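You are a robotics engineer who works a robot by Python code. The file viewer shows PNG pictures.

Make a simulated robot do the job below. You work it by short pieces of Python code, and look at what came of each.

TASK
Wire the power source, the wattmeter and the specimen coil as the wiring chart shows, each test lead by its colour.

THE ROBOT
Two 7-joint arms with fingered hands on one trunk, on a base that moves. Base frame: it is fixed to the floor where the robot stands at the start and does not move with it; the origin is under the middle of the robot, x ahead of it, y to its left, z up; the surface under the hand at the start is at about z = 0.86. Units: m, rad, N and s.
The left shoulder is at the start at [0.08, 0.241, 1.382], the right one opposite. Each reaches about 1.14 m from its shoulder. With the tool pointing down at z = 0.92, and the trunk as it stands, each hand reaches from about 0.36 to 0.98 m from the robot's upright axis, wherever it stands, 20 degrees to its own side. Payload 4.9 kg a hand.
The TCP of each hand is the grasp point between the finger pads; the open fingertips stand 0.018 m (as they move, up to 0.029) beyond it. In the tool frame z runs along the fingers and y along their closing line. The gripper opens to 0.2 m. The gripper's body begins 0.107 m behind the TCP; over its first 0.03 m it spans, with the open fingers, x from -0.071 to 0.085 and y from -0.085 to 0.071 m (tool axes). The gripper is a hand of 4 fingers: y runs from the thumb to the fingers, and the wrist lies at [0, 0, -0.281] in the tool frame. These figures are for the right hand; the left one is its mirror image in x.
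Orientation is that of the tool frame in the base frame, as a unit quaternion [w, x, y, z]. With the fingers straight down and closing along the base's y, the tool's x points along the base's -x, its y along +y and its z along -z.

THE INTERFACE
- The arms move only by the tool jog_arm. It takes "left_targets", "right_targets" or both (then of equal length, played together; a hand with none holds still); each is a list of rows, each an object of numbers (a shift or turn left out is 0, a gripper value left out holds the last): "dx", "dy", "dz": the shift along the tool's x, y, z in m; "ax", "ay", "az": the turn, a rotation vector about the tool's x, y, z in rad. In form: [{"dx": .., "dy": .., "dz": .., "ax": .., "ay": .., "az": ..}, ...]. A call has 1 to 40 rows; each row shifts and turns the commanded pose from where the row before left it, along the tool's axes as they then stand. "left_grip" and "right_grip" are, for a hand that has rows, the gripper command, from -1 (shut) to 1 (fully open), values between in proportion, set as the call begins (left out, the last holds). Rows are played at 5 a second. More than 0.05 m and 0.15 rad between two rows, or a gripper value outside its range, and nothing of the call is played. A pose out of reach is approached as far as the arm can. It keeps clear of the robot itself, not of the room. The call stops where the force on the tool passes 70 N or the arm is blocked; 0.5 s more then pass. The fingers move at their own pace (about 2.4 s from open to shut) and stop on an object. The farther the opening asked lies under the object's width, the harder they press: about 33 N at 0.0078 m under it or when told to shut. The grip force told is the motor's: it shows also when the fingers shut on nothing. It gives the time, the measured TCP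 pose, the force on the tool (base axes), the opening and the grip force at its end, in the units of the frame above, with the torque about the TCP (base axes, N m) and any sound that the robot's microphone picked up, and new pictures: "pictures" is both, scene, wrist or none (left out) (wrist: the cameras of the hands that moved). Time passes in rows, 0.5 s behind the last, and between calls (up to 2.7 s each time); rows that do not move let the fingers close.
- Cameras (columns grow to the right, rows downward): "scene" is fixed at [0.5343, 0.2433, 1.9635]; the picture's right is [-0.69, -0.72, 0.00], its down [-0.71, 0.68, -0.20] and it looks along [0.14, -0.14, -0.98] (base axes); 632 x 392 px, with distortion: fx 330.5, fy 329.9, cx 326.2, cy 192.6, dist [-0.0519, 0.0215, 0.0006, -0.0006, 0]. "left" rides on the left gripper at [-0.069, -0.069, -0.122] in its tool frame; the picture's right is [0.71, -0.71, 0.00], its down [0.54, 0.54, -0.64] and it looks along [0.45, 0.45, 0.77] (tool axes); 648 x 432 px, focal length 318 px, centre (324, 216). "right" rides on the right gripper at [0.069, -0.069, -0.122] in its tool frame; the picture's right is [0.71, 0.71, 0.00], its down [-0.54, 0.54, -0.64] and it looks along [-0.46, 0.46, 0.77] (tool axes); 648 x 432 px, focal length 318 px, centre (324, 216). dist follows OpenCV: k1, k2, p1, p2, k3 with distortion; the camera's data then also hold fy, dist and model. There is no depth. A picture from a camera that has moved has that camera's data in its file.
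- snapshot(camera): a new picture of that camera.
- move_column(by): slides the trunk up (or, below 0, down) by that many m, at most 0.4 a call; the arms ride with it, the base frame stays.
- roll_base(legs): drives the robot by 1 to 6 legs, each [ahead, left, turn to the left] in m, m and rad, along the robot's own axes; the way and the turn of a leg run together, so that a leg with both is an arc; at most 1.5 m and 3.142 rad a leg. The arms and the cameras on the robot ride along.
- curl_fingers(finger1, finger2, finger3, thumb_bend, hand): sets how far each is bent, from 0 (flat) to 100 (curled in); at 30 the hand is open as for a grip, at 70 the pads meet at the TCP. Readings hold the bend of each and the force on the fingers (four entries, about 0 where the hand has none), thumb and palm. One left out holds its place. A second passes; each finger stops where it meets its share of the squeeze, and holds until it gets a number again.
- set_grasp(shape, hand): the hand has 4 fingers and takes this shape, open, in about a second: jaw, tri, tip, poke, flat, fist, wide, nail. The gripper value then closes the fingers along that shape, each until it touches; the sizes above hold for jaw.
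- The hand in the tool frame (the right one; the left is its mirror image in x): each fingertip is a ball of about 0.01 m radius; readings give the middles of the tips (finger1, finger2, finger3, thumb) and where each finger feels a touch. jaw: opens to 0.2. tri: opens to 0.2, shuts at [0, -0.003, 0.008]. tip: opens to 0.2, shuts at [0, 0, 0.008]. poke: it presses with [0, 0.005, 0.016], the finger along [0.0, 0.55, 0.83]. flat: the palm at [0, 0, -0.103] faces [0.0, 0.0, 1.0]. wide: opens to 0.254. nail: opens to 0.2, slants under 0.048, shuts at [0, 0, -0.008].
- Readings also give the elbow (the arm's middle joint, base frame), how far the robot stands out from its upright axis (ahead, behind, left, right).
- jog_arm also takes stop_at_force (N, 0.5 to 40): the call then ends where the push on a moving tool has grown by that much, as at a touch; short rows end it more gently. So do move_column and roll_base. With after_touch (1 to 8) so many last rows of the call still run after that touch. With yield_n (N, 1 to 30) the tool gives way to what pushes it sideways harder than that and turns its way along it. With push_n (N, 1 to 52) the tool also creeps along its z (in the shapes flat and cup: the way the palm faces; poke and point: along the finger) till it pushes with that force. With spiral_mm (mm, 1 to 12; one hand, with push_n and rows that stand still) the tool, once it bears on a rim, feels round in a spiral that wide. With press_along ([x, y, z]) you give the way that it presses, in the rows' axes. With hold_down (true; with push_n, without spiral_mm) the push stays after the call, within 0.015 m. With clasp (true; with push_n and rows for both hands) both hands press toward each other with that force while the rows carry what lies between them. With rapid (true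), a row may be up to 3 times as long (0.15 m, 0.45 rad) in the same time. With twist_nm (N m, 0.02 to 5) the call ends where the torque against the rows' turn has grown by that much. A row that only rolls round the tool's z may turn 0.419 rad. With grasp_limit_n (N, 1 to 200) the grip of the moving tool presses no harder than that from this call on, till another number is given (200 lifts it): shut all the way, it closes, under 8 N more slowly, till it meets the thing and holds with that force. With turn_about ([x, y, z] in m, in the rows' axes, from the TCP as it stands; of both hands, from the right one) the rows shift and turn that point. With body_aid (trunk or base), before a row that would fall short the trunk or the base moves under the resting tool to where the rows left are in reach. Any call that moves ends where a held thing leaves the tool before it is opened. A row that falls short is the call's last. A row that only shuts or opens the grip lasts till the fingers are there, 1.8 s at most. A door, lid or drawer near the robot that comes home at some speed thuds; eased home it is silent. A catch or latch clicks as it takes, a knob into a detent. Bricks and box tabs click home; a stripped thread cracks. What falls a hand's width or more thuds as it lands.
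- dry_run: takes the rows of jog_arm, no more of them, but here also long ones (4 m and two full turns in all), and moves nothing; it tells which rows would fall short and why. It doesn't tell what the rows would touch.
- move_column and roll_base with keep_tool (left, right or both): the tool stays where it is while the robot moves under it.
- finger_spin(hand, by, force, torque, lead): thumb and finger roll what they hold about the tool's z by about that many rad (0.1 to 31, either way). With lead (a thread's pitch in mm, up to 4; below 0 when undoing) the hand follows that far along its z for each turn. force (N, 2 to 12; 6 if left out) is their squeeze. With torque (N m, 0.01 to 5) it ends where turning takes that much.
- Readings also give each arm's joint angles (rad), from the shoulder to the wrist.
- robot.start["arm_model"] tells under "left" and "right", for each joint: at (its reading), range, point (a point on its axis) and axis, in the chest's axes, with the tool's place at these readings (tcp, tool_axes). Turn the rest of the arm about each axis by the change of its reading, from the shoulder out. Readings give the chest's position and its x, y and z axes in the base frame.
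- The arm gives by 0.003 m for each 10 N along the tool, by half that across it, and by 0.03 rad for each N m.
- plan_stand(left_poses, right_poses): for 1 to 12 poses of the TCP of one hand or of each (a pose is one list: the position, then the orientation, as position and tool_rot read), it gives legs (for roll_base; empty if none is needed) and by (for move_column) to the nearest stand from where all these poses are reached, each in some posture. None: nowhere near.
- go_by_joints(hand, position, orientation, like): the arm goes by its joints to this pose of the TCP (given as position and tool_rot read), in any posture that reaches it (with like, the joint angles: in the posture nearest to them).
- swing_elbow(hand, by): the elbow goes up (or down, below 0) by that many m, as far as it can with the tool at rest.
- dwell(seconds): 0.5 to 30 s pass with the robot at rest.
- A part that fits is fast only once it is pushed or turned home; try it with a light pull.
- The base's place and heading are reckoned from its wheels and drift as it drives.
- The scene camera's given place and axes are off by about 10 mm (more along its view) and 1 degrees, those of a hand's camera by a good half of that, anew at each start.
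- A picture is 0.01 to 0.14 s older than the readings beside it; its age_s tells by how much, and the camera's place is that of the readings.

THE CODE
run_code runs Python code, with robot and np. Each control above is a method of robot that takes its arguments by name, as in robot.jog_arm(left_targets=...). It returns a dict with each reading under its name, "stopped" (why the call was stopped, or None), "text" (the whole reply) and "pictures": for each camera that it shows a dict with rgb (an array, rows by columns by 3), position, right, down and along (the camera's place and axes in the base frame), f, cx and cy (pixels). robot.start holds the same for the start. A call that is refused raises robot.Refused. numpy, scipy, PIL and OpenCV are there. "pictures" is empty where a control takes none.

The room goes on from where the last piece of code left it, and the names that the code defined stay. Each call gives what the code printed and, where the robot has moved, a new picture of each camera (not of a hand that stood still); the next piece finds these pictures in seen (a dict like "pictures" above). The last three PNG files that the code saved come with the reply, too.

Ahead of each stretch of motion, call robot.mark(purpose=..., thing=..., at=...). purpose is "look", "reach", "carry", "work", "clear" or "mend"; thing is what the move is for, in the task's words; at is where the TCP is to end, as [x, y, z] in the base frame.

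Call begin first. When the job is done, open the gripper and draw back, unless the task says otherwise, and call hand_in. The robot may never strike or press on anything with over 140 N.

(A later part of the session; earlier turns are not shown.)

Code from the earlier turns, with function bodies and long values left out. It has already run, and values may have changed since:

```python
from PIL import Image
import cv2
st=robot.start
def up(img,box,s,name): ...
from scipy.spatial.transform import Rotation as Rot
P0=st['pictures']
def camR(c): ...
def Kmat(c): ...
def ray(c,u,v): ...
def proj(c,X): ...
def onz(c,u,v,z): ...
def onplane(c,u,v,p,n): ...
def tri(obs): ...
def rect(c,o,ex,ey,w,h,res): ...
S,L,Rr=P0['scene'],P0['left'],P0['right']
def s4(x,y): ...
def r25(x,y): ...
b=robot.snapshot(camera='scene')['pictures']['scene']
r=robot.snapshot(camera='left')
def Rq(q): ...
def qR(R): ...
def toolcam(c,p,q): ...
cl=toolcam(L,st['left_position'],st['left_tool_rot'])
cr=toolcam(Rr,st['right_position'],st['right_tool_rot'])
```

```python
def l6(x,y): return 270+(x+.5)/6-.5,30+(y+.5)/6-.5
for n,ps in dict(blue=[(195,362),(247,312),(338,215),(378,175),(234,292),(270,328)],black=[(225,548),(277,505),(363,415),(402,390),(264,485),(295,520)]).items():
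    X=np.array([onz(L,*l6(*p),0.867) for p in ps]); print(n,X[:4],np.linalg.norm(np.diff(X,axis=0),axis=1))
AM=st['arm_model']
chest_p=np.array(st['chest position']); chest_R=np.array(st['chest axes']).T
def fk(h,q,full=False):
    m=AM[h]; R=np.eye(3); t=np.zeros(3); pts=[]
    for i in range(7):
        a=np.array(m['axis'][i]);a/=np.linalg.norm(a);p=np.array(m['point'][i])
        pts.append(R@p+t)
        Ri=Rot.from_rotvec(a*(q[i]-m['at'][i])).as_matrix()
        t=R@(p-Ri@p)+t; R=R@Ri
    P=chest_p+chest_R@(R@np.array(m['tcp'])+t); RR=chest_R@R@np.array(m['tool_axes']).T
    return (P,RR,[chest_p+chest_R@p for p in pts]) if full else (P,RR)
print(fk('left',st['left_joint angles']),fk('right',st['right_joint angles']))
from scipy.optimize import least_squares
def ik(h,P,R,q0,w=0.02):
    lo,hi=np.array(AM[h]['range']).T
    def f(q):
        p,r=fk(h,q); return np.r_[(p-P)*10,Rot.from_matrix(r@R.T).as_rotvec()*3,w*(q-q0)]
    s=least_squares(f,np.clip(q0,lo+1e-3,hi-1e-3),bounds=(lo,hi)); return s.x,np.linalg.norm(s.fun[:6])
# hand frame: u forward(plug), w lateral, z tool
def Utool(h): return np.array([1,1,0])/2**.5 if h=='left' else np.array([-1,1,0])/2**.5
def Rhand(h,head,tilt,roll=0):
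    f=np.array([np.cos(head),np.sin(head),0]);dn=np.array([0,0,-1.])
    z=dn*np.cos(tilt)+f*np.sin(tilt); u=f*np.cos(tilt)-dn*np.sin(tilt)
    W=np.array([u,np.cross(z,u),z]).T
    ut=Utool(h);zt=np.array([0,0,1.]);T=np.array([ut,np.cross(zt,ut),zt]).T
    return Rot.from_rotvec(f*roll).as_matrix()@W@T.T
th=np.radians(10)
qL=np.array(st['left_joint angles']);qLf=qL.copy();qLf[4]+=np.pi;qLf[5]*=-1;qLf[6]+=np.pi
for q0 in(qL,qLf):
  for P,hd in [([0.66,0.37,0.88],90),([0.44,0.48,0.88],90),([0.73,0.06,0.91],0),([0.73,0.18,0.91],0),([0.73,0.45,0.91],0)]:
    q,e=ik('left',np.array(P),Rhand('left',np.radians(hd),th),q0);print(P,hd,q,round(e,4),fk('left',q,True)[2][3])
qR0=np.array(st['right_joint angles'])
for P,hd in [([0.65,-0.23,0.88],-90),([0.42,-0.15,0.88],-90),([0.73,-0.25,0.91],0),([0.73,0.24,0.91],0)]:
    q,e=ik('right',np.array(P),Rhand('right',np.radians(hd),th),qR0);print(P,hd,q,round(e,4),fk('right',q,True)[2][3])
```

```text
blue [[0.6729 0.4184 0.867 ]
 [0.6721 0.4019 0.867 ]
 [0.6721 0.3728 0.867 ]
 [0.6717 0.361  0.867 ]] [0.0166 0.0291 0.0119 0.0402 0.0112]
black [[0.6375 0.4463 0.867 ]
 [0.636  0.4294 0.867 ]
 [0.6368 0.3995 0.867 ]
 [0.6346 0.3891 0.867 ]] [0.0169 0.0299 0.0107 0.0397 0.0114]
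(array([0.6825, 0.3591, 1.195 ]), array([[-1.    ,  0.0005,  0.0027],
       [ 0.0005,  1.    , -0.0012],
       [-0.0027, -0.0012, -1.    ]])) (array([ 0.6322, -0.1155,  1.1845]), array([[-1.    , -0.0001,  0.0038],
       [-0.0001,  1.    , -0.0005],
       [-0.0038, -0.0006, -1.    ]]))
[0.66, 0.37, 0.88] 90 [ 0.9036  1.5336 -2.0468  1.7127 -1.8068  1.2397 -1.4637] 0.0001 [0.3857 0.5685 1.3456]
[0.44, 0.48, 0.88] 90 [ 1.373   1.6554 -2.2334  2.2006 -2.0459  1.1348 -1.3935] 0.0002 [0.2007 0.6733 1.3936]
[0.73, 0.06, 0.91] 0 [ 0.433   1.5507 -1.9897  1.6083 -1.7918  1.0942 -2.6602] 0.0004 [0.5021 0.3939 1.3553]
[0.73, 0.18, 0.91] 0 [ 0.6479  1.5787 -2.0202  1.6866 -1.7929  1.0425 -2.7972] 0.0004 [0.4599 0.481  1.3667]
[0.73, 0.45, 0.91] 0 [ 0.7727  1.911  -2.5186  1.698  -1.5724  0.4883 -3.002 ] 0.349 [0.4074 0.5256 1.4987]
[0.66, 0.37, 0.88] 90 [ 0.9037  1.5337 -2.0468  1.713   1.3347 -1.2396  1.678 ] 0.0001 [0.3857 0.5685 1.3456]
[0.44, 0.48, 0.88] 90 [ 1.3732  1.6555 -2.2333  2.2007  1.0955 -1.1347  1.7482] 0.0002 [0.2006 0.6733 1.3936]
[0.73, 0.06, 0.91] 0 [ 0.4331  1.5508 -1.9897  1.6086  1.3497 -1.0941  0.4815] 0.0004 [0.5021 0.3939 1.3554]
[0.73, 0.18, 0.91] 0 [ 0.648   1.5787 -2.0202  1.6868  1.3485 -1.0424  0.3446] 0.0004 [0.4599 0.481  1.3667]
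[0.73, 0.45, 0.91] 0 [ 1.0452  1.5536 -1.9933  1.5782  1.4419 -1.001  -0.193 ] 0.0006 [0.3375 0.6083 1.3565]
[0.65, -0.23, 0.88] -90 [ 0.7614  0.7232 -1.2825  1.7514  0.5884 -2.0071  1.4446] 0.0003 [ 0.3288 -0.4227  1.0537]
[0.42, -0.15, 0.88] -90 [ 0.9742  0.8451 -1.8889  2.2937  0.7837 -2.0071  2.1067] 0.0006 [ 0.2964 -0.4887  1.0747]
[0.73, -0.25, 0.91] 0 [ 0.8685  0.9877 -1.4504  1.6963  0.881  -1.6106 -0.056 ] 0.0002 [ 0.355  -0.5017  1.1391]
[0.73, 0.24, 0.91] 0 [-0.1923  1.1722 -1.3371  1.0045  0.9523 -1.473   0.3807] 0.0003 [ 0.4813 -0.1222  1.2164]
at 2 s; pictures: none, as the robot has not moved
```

```python
print('blue box FL bottom',onz(L,177,66,0.86),'top',onz(L,158,78,0.975), 'table corner',onz(L,361,228,0.86))
print('right cam: blue box',onz(Rr,*r25(1058,668),0.86))
th=np.radians(8)
for dy in (0.12,0.2,0.26):
  print('dy',dy)
  q0=qL
  for P,hd in [([0.66,0.37,0.88],90),([0.44,0.48,0.88],90),([0.73,0.06,0.91],0),([0.73,0.38,0.91],0),([0.73,0.45,0.91],0)]:
    q,e=ik('left',np.array(P)-[0,dy,0],Rhand('left',np.radians(hd),th),q0);print(' L',P,hd,q.round(2),round(e,4),fk('left',q,True)[2][3].round(2))
  q0=np.array([0.6,1.5,-1.9,1.7,1.5,-1.2,0.5])
  for P,hd in [([0.65,-0.23,0.88],-90),([0.42,-0.15,0.88],-90),([0.73,-0.25,0.91],0),([0.73,0.24,0.91],0)]:
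    q,e=ik('right',np.array(P)-[0,dy,0],Rhand('right',np.radians(hd),th),q0);print(' R',P,hd,q.round(2),round(e,4),fk('right',q,True)[2][3].round(2))
print(proj(S,[[0,0.3,0],[0,0.5,0],[0.2,0.45,0],[-0.2,0.45,0]]))
```

```text
blue box FL bottom [0.8115 0.5159 0.86  ] top [0.806  0.4836 0.975 ] table corner [0.4138 0.5332 0.86  ]
right cam: blue box [0.7862 0.3298 0.86  ]
dy 0.12
 L [0.66, 0.37, 0.88] 90 [ 0.74  1.5  -2.01  1.73 -1.8   1.28 -1.29] 0.0001 [0.43 0.51 1.33]
 L [0.44, 0.48, 0.88] 90 [ 1.2   1.57 -2.2   2.29 -2.07  1.24 -1.13] 0.0003 [0.27 0.64 1.36]
 L [0.73, 0.06, 0.91] 0 [ 0.2   1.5  -1.93  1.42 -1.73  1.17 -2.64] 0.0004 [0.52 0.29 1.33]
 L [0.73, 0.38, 0.91] 0 [ 0.78  1.57 -2.    1.67 -1.74  1.06 -2.97] 0.0005 [0.43 0.53 1.36]
 L [0.73, 0.45, 0.91] 0 [ 0.75  1.78 -2.26  1.68 -1.57  0.78 -3.  ] 0.1054 [0.43 0.52 1.45]
 R [0.65, -0.23, 0.88] -90 [ 0.94  1.46 -1.98  1.75  1.29 -1.3   1.68] 0.0003 [ 0.37 -0.58  1.32]
 R [0.42, -0.15, 0.88] -90 [ 1.17  1.26 -2.08  2.36  0.96 -1.59  2.09] 0.0004 [ 0.28 -0.61  1.23]
 R [0.73, -0.25, 0.91] 0 [ 0.94  1.55 -1.99  1.62  1.43 -1.05 -0.04] 0.0001 [ 0.38 -0.58  1.36]
 R [0.73, 0.24, 0.91] 0 [ 0.08  1.47 -1.89  1.3   1.41 -1.2   0.51] 0.0001 [ 0.53 -0.24  1.32]
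dy 0.2
 L [0.66, 0.37, 0.88] 90 [ 0.6   1.48 -1.98  1.7  -1.79  1.31 -1.19] 0.0001 [0.47 0.46 1.32]
 L [0.44, 0.48, 0.88] 90 [ 1.03  1.51 -2.17  2.31 -2.07  1.32 -0.95] 0.0003 [0.34 0.6  1.33]
 L [0.73, 0.06, 0.91] 0 [ 0.03  1.47 -1.89  1.26 -1.71  1.19 -2.64] 0.0005 [0.53 0.22 1.32]
 L [0.73, 0.38, 0.91] 0 [ 0.65  1.56 -2.    1.66 -1.76  1.08 -2.84] 0.0004 [0.46 0.48 1.36]
 L [0.73, 0.45, 0.91] 0 [ 0.76  1.57 -2.    1.67 -1.75  1.06 -2.95] 0.0005 [0.43 0.52 1.36]
 R [0.65, -0.23, 0.88] -90 [ 1.04  1.49 -2.    1.7   1.31 -1.25  1.54] 0.0003 [ 0.34 -0.61  1.33]
 R [0.42, -0.15, 0.88] -90 [ 1.34  1.35 -2.11  2.34  0.97 -1.49  1.91] 0.0004 [ 0.21 -0.65  1.26]
 R [0.73, -0.25, 0.91] 0 [ 1.03  1.54 -1.98  1.55  1.47 -1.04 -0.22] 0.0002 [ 0.34 -0.6   1.35]
 R [0.73, 0.24, 0.91] 0 [ 0.25  1.48 -1.91  1.45  1.38 -1.18  0.49] 0.0001 [ 0.52 -0.31  1.33]
dy 0.26
 L [0.66, 0.37, 0.88] 90 [ 0.49  1.46 -1.96  1.65 -1.77  1.33 -1.12] 0.0001 [0.49 0.41 1.32]
 L [0.44, 0.48, 0.88] 90 [ 0.89  1.47 -2.14  2.3  -2.06  1.37 -0.83] 0.0003 [0.39 0.56 1.31]
 L [0.73, 0.06, 0.91] 0 [-0.11  1.45 -1.87  1.1  -1.68  1.21 -2.66] 0.0006 [0.52 0.15 1.32]
 L [0.73, 0.38, 0.91] 0 [ 0.54  1.55 -1.98  1.63 -1.76  1.1  -2.77] 0.0004 [0.48 0.44 1.35]
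 L [0.73, 0.45, 0.91] 0 [ 0.66  1.56 -2.    1.66 -1.76  1.08 -2.86] 0.0004 [0.46 0.49 1.36]
 R [0.65, -0.23, 0.88] -90 [ 1.1   1.51 -2.02  1.64  1.35 -1.21  1.41] 0.0002 [ 0.32 -0.62  1.34]
 R [0.42, -0.15, 0.88] -90 [ 1.45  1.42 -2.11  2.3   1.   -1.41  1.77] 0.0004 [ 0.17 -0.67  1.29]
 R [0.73, -0.25, 0.91] 0 [ 1.09  1.53 -1.96  1.47  1.5  -1.05 -0.37] 0.0002 [ 0.32 -0.62  1.35]
 R [0.73, 0.24, 0.91] 0 [ 0.36  1.5  -1.92  1.53  1.36 -1.17  0.46] 0.0 [ 0.51 -0.36  1.33]
[[384.7675 336.4724]
 [359.5388 362.8105]
 [340.8469 329.1867]
 [391.5374 383.6985]]
at 2 s; pictures: none, as the robot has not moved
```

```python
LOG=[]  # (hand, picture, tcp pos, tcp quat, tag)
def keep(r,tag):
    for h in('left','right'):
        if h in r['pictures']:
            LOG.append(dict(h=h,c=r['pictures'][h],p=np.array(r[h+'_position']),q=r[h+'_tool_rot'],tag=tag,tips=np.array(r[h+'_fingertips'])))
keep(st,'start')
def brief(r,hs=('left','right')):
    print('t',r['time_s'],'stopped',r['stopped'],'base',r['robot x, y, heading'],'chest',r['chest position'])
    for h in hs:
        print(h,{k[len(h)+1:]:v for k,v in r.items() if k.startswith(h+'_')})
    for l in r['text'].split('\n'):
        if not l.startswith(('left_','right_','time_s','trunk','robot x','stands','chest')): print('   >',l)
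robot.mark(purpose="reach",thing="blue test lead",at=[0.687,0.59,1.19])
r=robot.roll_base(legs=[[0,0.23,0]]); brief(r)
robot.mark(purpose="reach",thing="blue test lead, left plug",at=[0.66,0.39,0.88])
r=robot.set_grasp(shape='wide',hand='left'); brief(r,['left'])
r=robot.curl_fingers(hand='left',finger2=61,finger3=61); brief(r,['left'])
last=r
```

```text
t 4.5 stopped None base [0.0028, 0.2305, 0.002] chest [0.0064, 0.2339, 1.381]
left {'position': [0.686, 0.5929, 1.1939], 'tool_rot': [-0.002, 0.0, 1.0, -0.001], 'ft_force': [0.1, -0.2, 0.1], 'moment': [0.01, 0.02, 0.01], 'opening': 0.1152, 'finger_force': 0.0, 'shape': 'fingers', 'bend': [100.0, 30.0, 30.0, 32.0], 'finger forces': [0.0, 0.0, 0.1, 0.1, 0.0, 0.0], 'fingertips': [[0.0252, -0.001, -0.0562], [0.0, 0.1098, 0.0081], [0.1098, 0.0007, 0.008], [0.0004, -0.1106, 0.0086]], 'joint angles': [1.035, 1.817, -1.585, 1.738, -1.332, 1.513, -0.876], 'elbow': [0.3339, 0.8258, 1.4927]}
right {'position': [0.6358, 0.1187, 1.1817], 'tool_rot': [-0.001, -0.001, 1.0, -0.002], 'ft_force': [0.7, -0.7, 0.3], 'moment': [-0.04, 0.01, 0.0], 'opening': 0.2001, 'finger_force': 0.1, 'shape': 'jaw', 'bend': [30.0, 30.0, 30.0, 30.0], 'finger forces': [0.0, 0.0, 0.0, 0.1, 0.1, 0.0], 'fingertips': [[0.1094, -0.0001, 0.0085], [0.0003, 0.1095, 0.0083], [-0.109, -0.0002, 0.0081], [-0.0004, -0.1104, 0.0079]], 'joint angles': [0.592, 1.335, -1.175, 1.89, 1.452, -2.016, -0.346], 'elbow': [0.4626, -0.2233, 1.2949]}
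t 5.4 stopped None base [0.0028, 0.2303, 0.002] chest [0.006, 0.2315, 1.3825]
left {'position': [0.6867, 0.5913, 1.1943], 'tool_rot': [-0.002, 0.0, 1.0, 0.0], 'ft_force': [0.1, 0.1, 0.8], 'moment': [0.0, -0.04, -0.01], 'opening': 0.2112, 'finger_force': 0.0, 'shape': 'wide', 'bend': [18.0, 12.0, 12.0, 33.0], 'finger forces': [0.1, 0.1, 0.0, 0.0, 0.0, 0.1], 'fingertips': [[-0.1275, -0.0005, -0.0032], [0.0007, 0.1356, -0.0082], [0.1357, -0.0007, -0.0084], [0.0, -0.1279, -0.0039]], 'joint angles': [1.035, 1.817, -1.585, 1.738, -1.332, 1.513, -0.876], 'elbow': [0.3339, 0.8258, 1.4927]}
t 6.8 stopped None base [0.0028, 0.2303, 0.002] chest [0.006, 0.2316, 1.3825]
left {'position': [0.6866, 0.5913, 1.1942], 'tool_rot': [-0.002, 0.0, 1.0, 0.0], 'ft_force': [-0.7, 0.2, 0.4], 'mean force': [-0.32, 0.02, -0.2], 'moment': [0.0, 0.01, -0.02], 'opening': 0.1792, 'finger_force': 0.1, 'shape': 'fingers', 'bend': [11.0, 43.0, 43.0, 0.0], 'finger forces': [0.0, 0.1, 0.0, 0.0, 0.0, 0.1], 'fingertips': [[-0.1377, -0.0001, -0.0088], [0.0007, 0.0742, 0.0138], [0.0752, 0.0002, 0.014], [0.0005, -0.1367, -0.0114]], 'joint angles': [1.035, 1.817, -1.585, 1.738, -1.332, 1.513, -0.876], 'elbow': [0.3339, 0.8258, 1.4927]}
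at 7 s; pictures: scene, right, left
```

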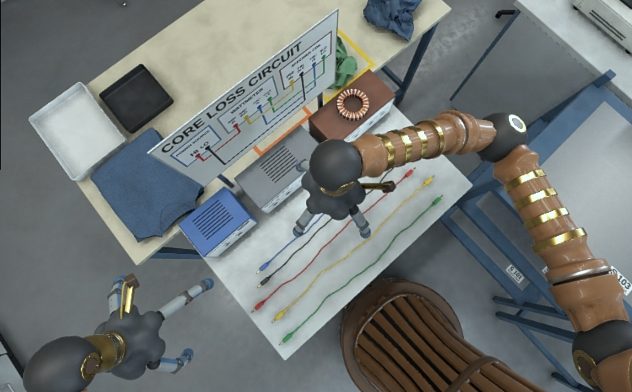

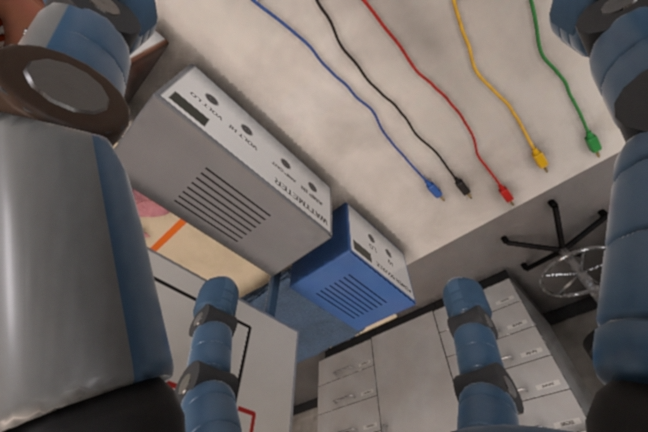

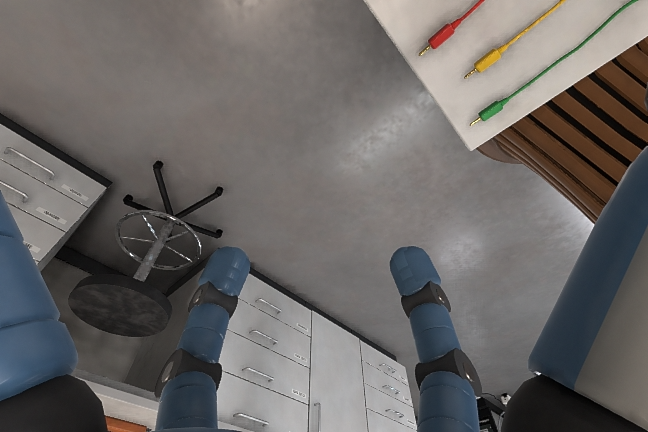

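```python
P1=dict(seen)
for h in('left','right'):
    LOG.append(dict(h=h,c=P1[h],p=np.array(last[h+'_position']),q=last[h+'_tool_rot'],tag='stand',tips=np.array(last[h+'_fingertips'])))
    c=toolcam(P1[h],last[h+'_position'],last[h+'_tool_rot']);print(h,{k:c[k] for k in('position','right','down','along')})
im1=rect(P1['right'],[0.783,0.52,0.99],[0,-1,0],[0,0,-1],0.54,0.14,0.0004)
im2=rect(P0['right'],[0.772,0.24,0.99],[0,-1,0],[0,0,-1],0.54,0.14,0.0004)
im3=rect(P1['scene'],[0.775,0.22,0.99],[0,-1,0],[0,0,-1],0.54,0.14,0.0004)
Image.fromarray(np.vstack([im1,im2,im3])).save('a.png')
Image.fromarray(rect(P1['scene'],[1.05,0.6,0.86],[0,-1,0],[-1,0,0],1.0,0.75,0.0008)).save('b.png')
# chart, rectified by its corners
src=np.float32([[147.3,152.5],[338,8.5],[334.5,83],[203.5,186.5]]);dst=np.float32([[0,0],[1400,0],[1400,700],[0,700]])
H=cv2.getPerspectiveTransform(src,dst)
avg=(P0['scene']['rgb'].astype(float)+P1['scene']['rgb'])/2
Image.fromarray(cv2.warpPerspective(avg.astype(np.uint8),H,(1400,700),flags=cv2.INTER_CUBIC)).save('c.png')
```

```text
left {'position': array([-0.0678, -0.0692, -0.122 ]), 'right': array([ 0.7078, -0.7064, -0.0011]), 'down': array([ 0.5418,  0.5436, -0.641 ]), 'along': array([0.4534, 0.4532, 0.7675])}
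right {'position': array([ 0.07  , -0.0695, -0.1237]), 'right': array([0.7054, 0.7089, 0.0007]), 'down': array([-0.5426,  0.5404, -0.6432]), 'along': array([-0.4562,  0.4532,  0.7657])}
at 7 s; pictures: a.png, b.png, c.png
```

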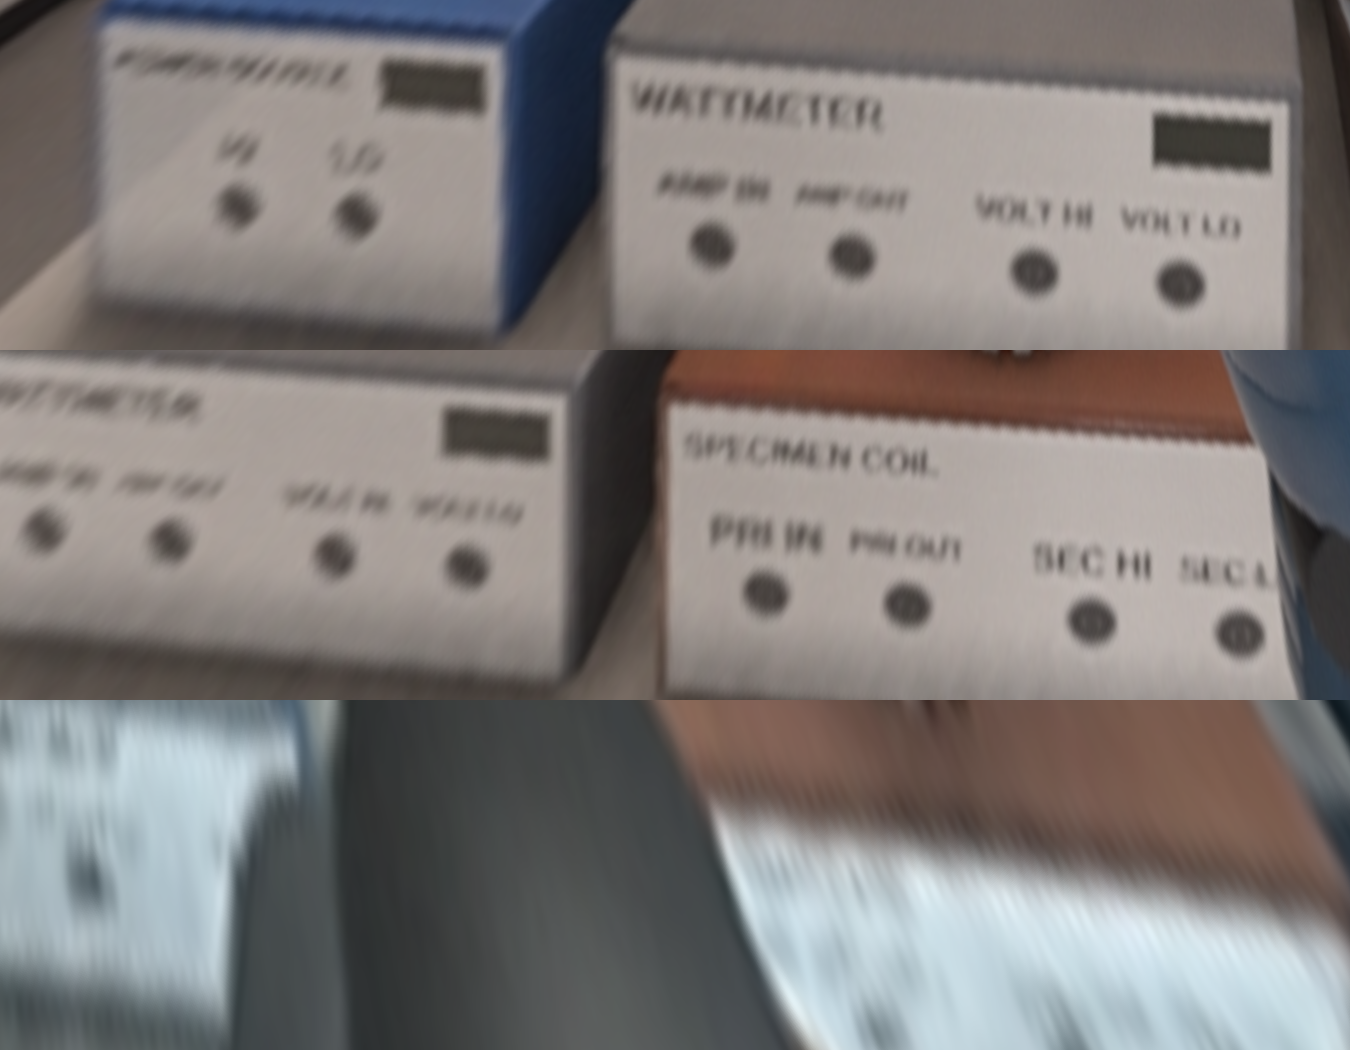

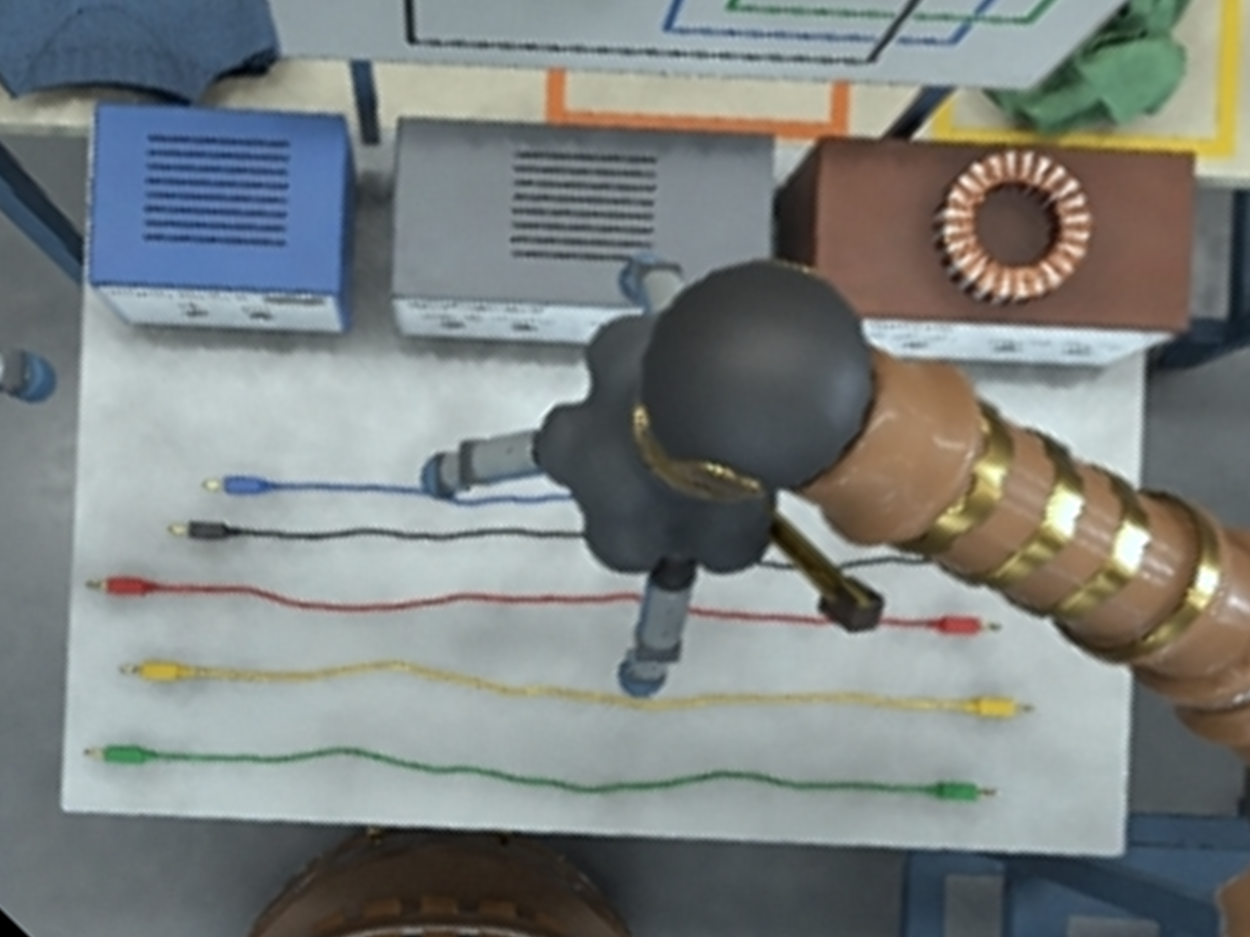

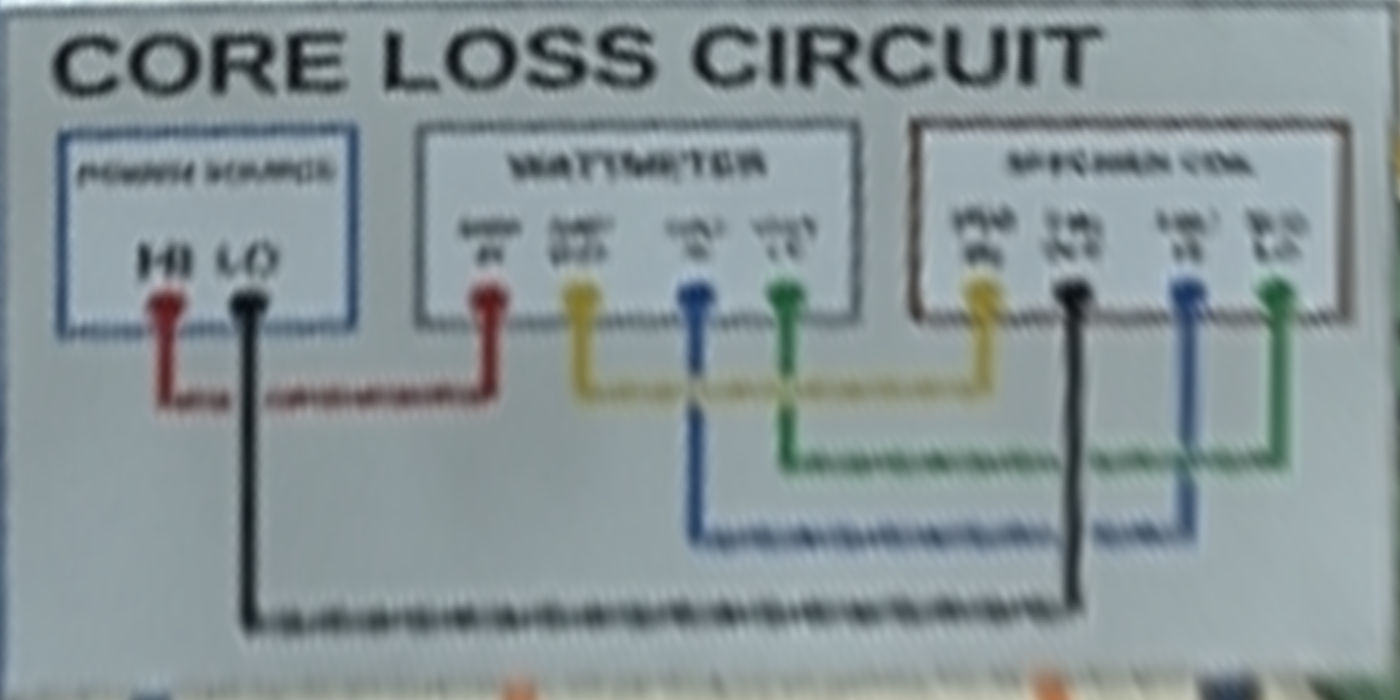

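```python
from scipy.interpolate import CubicSpline,PchipInterpolator
from scipy.spatial.transform import Slerp
def pose(h,r=None):
    r=r or last; return np.array(r[h+'_position']),Rq(r[h+'_tool_rot'])
def path_poses(wps,n):
    """wps: list of (pos,R); smooth path, eased, n samples after the start"""
    P=np.array([w[0] for w in wps]);RR=Rot.from_matrix([w[1] for w in wps])
    d=[max(np.linalg.norm(P[i+1]-P[i])/0.04,(RR[i].inv()*RR[i+1]).magnitude()/0.125,1e-3) for i in range(len(wps)-1)]
    s=np.r_[0,np.cumsum(d)]
    f=PchipInterpolator(s,P);g=Slerp(s,RR)
    t=np.linspace(0,1,n+1);a=min(0.3,2.5/n)
    v=np.minimum(1,np.minimum((t[:-1]+.5/n)/a,(1-t[:-1]-.5/n)/a));ss=np.r_[0,np.cumsum(v)];ss=np.clip(ss/ss[-1]*s[-1],0,s[-1])
    return [(f(x),g(x).as_matrix()) for x in ss]
def to_rows(ps):
    rows=[]
    for (p0,R0),(p1,R1) in zip(ps[:-1],ps[1:]):
        d=R0.T@(p1-p0);a=Rot.from_matrix(R0.T@R1).as_rotvec()
        rows.append(dict(zip(('dx','dy','dz','ax','ay','az'),map(float,np.r_[d,a]))))
    return rows
def rows_ok(rows,vm,wm): return all(np.linalg.norm([r['dx'],r['dy'],r['dz']])<=vm and np.linalg.norm([r['ax'],r['ay'],r['az']])<=wm for r in rows)
def plan(W,vm=0.045,wm=0.14,nmin=2):
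    """W: {hand:[(pos,R),...]} without the start"""
    for n in range(nmin,41):
        out={h:to_rows(path_poses([pose(h)]+w,n)) for h,w in W.items()}
        if all(rows_ok(v,vm,wm) for v in out.values()): return out
    raise Exception('too long')
def go(W,tag=None,vm=0.045,wm=0.14,nmin=2,hold=0,**kw):
    global last
    out=plan(W,vm,wm,nmin)
    r=robot.jog_arm(**{h+'_targets':v+[{'dx':0}]*hold for h,v in out.items()},pictures='wrist' if tag else 'none',**kw); last=r
    if tag: keep(r,tag)
    return r
def dry(W):
    out=plan(W); print(len(list(out.values())[0]),robot.dry_run(**{h+'_targets':v for h,v in out.items()})['text'])
def Gt(h): return 0.016*Utool(h)+np.array([0,0,0.011])
def gp(h,G,head,tilt=8):
    R=Rhand(h,np.radians(head),np.radians(tilt)); return (np.array(G,float)-R@Gt(h),R)
W=dict(left=[gp('left',[0.66,0.47,1.07],103),gp('left',[0.645,0.385,0.97],89)],
       right=[gp('right',[0.62,-0.06,1.13],-25,4),gp('right',[0.62,-0.22,1.04],-80),gp('right',[0.63,-0.255,0.97],-91)])
dry(W)
```

```text
20 every row is in reach
left fingertips at the last pose, as now bent (base frame): [[0.74, 0.268, 0.974], [0.699, 0.421, 0.972], [0.593, 0.423, 0.972], [0.546, 0.272, 0.976]]
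right fingertips at the last pose, as now bent (base frame): [[0.707, -0.164, 0.961], [0.705, -0.317, 0.983], [0.55, -0.314, 0.983], [0.552, -0.16, 0.961]]
at 7 s; pictures: scene
```

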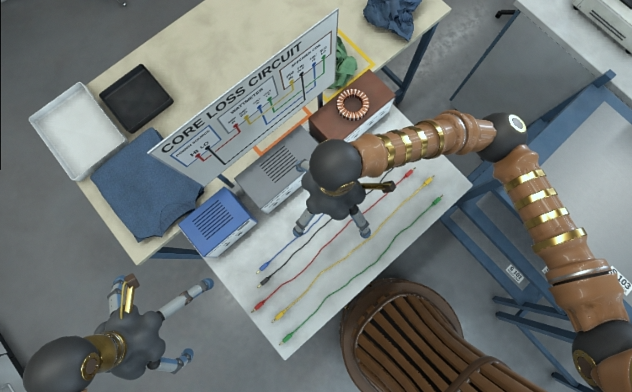

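```python
robot.mark(purpose="reach",thing="blue test lead",at=[0.63,-0.24,0.98])
r=robot.set_grasp(shape='wide',hand='right')
r=robot.curl_fingers(hand='right',finger2=61,finger3=61); last=r
r=go(dict(left=[gp('left',[0.66,0.48,1.08],108,5)],right=[gp('right',[0.62,-0.06,1.12],-18,5)]),tag='w1'); brief(r)
r=go(dict(left=[gp('left',[0.645,0.385,0.97],89)],right=[gp('right',[0.62,-0.21,1.05],-76),gp('right',[0.63,-0.255,0.97],-91)]),tag='hover_blue'); brief(r)
Image.fromarray(np.hstack([e['c']['rgb'] for e in LOG if e['tag']=='w1'])).save('a.png')
```

```text
t 13.1 stopped None base [0.0028, 0.2303, 0.002] chest [0.0077, 0.2308, 1.385]
left {'position': [0.6642, 0.4637, 1.0885], 'tool_rot': [-0.024, 0.233, 0.972, 0.036], 'ft_force': [-0.3, 0.1, 1.1], 'moment': [-0.02, 0.01, -0.02], 'opening': 0.1792, 'finger_force': 0.0, 'shape': 'fingers', 'bend': [11.0, 61.0, 61.0, 0.0], 'finger forces': [0.1, 0.1, 0.1, 0.1, 0.0, 0.0], 'fingertips': [[-0.1377, -0.0001, -0.0088], [0.0007, 0.0331, 0.0074], [0.0333, 0.0002, 0.0076], [0.0005, -0.1367, -0.0114]], 'joint angles': [0.806, 1.719, -1.73, 1.838, -1.492, 1.463, -1.028], 'elbow': [0.4172, 0.7622, 1.4447]}
right {'position': [0.6055, -0.0552, 1.1308], 'tool_rot': [0.041, 0.523, 0.851, 0.009], 'ft_force': [-0.1, 0.2, 0.2], 'moment': [0.01, -0.03, 0.02], 'opening': 0.1794, 'finger_force': 0.1, 'shape': 'fingers', 'bend': [11.0, 61.0, 61.0, 0.0], 'finger forces': [0.1, 0.0, 0.0, 0.0, 0.0, 0.1], 'fingertips': [[0.1383, -0.0005, -0.0087], [0.0005, 0.0327, 0.0072], [-0.033, -0.0007, 0.0089], [-0.0004, -0.1368, -0.0115]], 'joint angles': [1.059, 1.496, -1.454, 2.103, 1.478, -1.688, 0.559], 'elbow': [0.3326, -0.3789, 1.3592]}
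   > left joints allow a turn about the tool's z of: [1.92, -4.189]
   > right joints allow a turn about the tool's z of: [2.443, -3.491]
t 16.5 stopped None base [0.0028, 0.2303, 0.002] chest [0.0057, 0.23, 1.383]
left {'position': [0.645, 0.3669, 0.9791], 'tool_rot': [-0.027, 0.388, 0.919, 0.065], 'ft_force': [-0.6, -0.1, 0.7], 'moment': [0.01, -0.01, 0.01], 'opening': 0.1792, 'finger_force': 0.1, 'shape': 'fingers', 'bend': [11.0, 61.0, 61.0, 0.0], 'finger forces': [0.0, 0.1, 0.0, 0.0, 0.1, 0.1], 'fingertips': [[-0.1377, -0.0001, -0.0088], [0.0007, 0.0331, 0.0074], [0.0333, 0.0002, 0.0076], [0.0005, -0.1367, -0.0114]], 'joint angles': [0.59, 1.606, -1.881, 1.831, -1.67, 1.393, -1.114], 'elbow': [0.4716, 0.6867, 1.3854]}
right {'position': [0.6318, -0.2373, 0.9789], 'tool_rot': [0.064, 0.924, 0.376, -0.027], 'ft_force': [0.8, -0.2, 0.4], 'moment': [0.02, 0.0, 0.0], 'opening': 0.1794, 'finger_force': 0.0, 'shape': 'fingers', 'bend': [11.0, 61.0, 61.0, 0.0], 'finger forces': [0.0, 0.0, 0.0, 0.0, 0.0, 0.1], 'fingertips': [[0.1383, -0.0005, -0.0087], [0.0005, 0.0327, 0.0072], [-0.033, -0.0007, 0.0089], [-0.0004, -0.1368, -0.0115]], 'joint angles': [1.223, 1.325, -1.641, 1.833, 1.197, -1.646, 1.412], 'elbow': [0.2656, -0.4028, 1.2736]}
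   > left joints allow a turn about the tool's z of: [1.745, -4.363]
   > right joints allow a turn about the tool's z of: [1.745, -4.363]
at 17 s; pictures: scene, right, left, a.png
```

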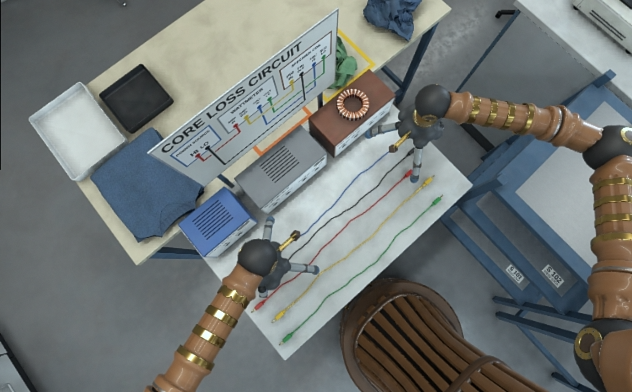

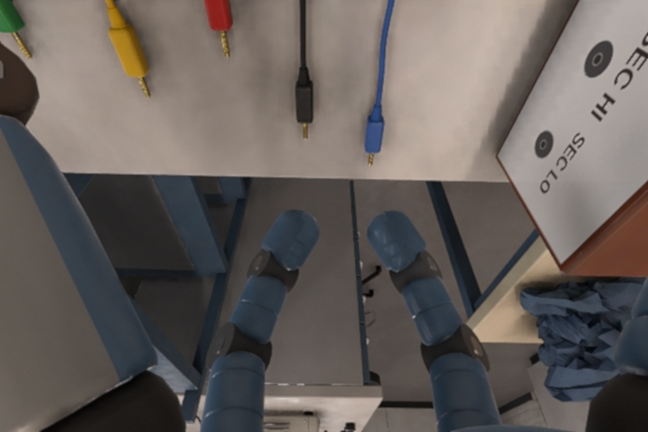

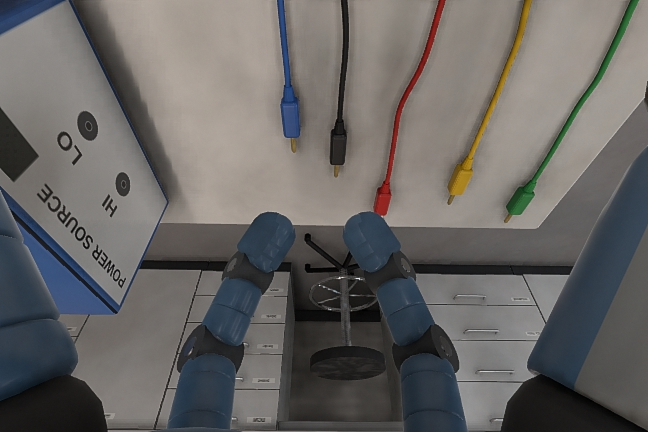

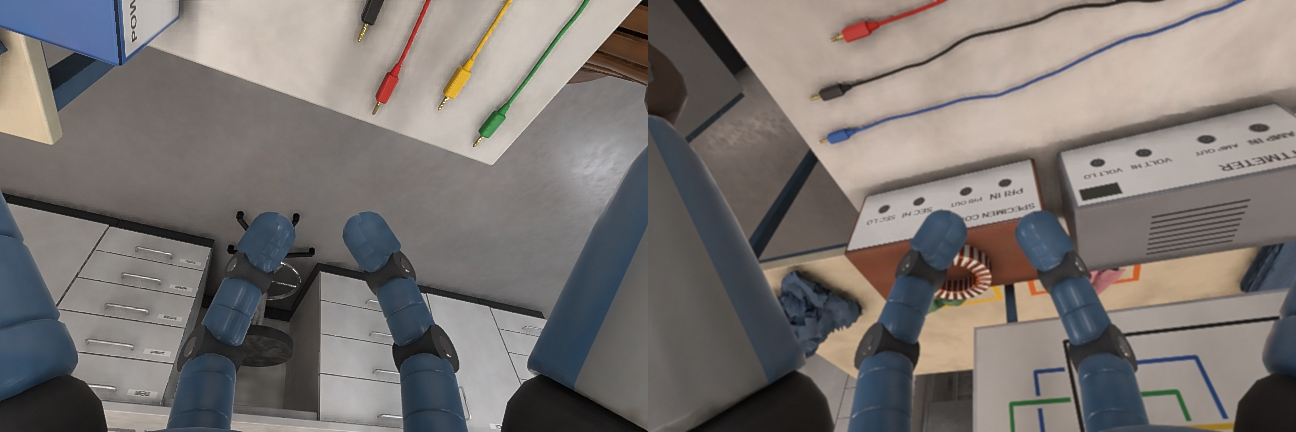

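```python
def E(h,tag): return [e for e in LOG if e['h']==h and e['tag']==tag][-1]
from PIL import ImageDraw
def zoom(img,box,s,name=None,pts=None,grid=10):
    x0,y0,x1,y1=box
    im=Image.fromarray(img[y0:y1,x0:x1]).resize((int((x1-x0)*s),int((y1-y0)*s)),Image.BICUBIC);d=ImageDraw.Draw(im)
    if grid:
        for x in range(-(-x0//grid)*grid,x1,grid):
            X=(x-x0+.5)*s;d.line([X,0,X,6],fill='cyan');d.text((X+2,6),str(x),fill='cyan')
        for y in range(-(-y0//grid)*grid,y1,grid):
            Y=(y-y0+.5)*s;d.line([0,Y,6,Y],fill='cyan');d.text((8,Y-5),str(y),fill='cyan')
    if pts is not None:
        for u,v in pts:
            X=(u-x0+.5)*s;Y=(v-y0+.5)*s;d.line([X-3,Y,X+3,Y],fill='magenta');d.line([X,Y-3,X,Y+3],fill='magenta')
    if name: im.save(name)
    return im
e=E('left','hover_blue');ct=toolcam(e['c'],e['p'],e['q']);print(proj(ct,e['tips'][1:3]))
zoom(e['c']['rgb'],(160,70,560,400),3.5,'a.png',proj(ct,e['tips'][1:3]),20)
e=E('right','hover_blue');ct=toolcam(e['c'],e['p'],e['q']);print(proj(ct,e['tips'][1:3]))
zoom(e['c']['rgb'],(190,0,590,400),3.5,'b.png',proj(ct,e['tips'][1:3]),20)
for e in LOG:
    c=toolcam(e['c'],e['p'],e['q']);print(e['h'],e['tag'],c['position'],c['along'],c['right'])
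```

```text
[[281.2421 233.9626]
 [363.5805 233.401 ]]
[[368.3444 228.402 ]
 [283.3049 226.636 ]]
left start [-0.0688 -0.0702 -0.1241] [0.4545 0.4544 0.766 ] [ 0.7068 -0.7074  0.0003]
right start [ 0.0685 -0.0691 -0.1231] [-0.457   0.455   0.7642] [ 0.7049  0.7093 -0.0007]
left stand [-0.0678 -0.0692 -0.122 ] [0.4534 0.4532 0.7675] [ 0.7078 -0.7064 -0.0011]
right stand [ 0.07   -0.0695 -0.1237] [-0.4562  0.4532  0.7657] [0.7054 0.7089 0.0007]
left w1 [-0.0699 -0.0688 -0.1228] [0.4525 0.457  0.7658] [ 0.7082 -0.706   0.0028]
right w1 [ 0.0679 -0.0684 -0.1234] [-0.4533  0.4558  0.766 ] [ 0.7077  0.7064 -0.0015]
left hover_blue [-0.0689 -0.0706 -0.123 ] [0.454  0.455  0.7661] [ 0.7077 -0.7065  0.0001]
right hover_blue [ 0.0668 -0.0686 -0.1232] [-0.4538  0.4556  0.7658] [ 0.7065  0.7077 -0.0022]
at 17 s; pictures: a.png, b.png
```

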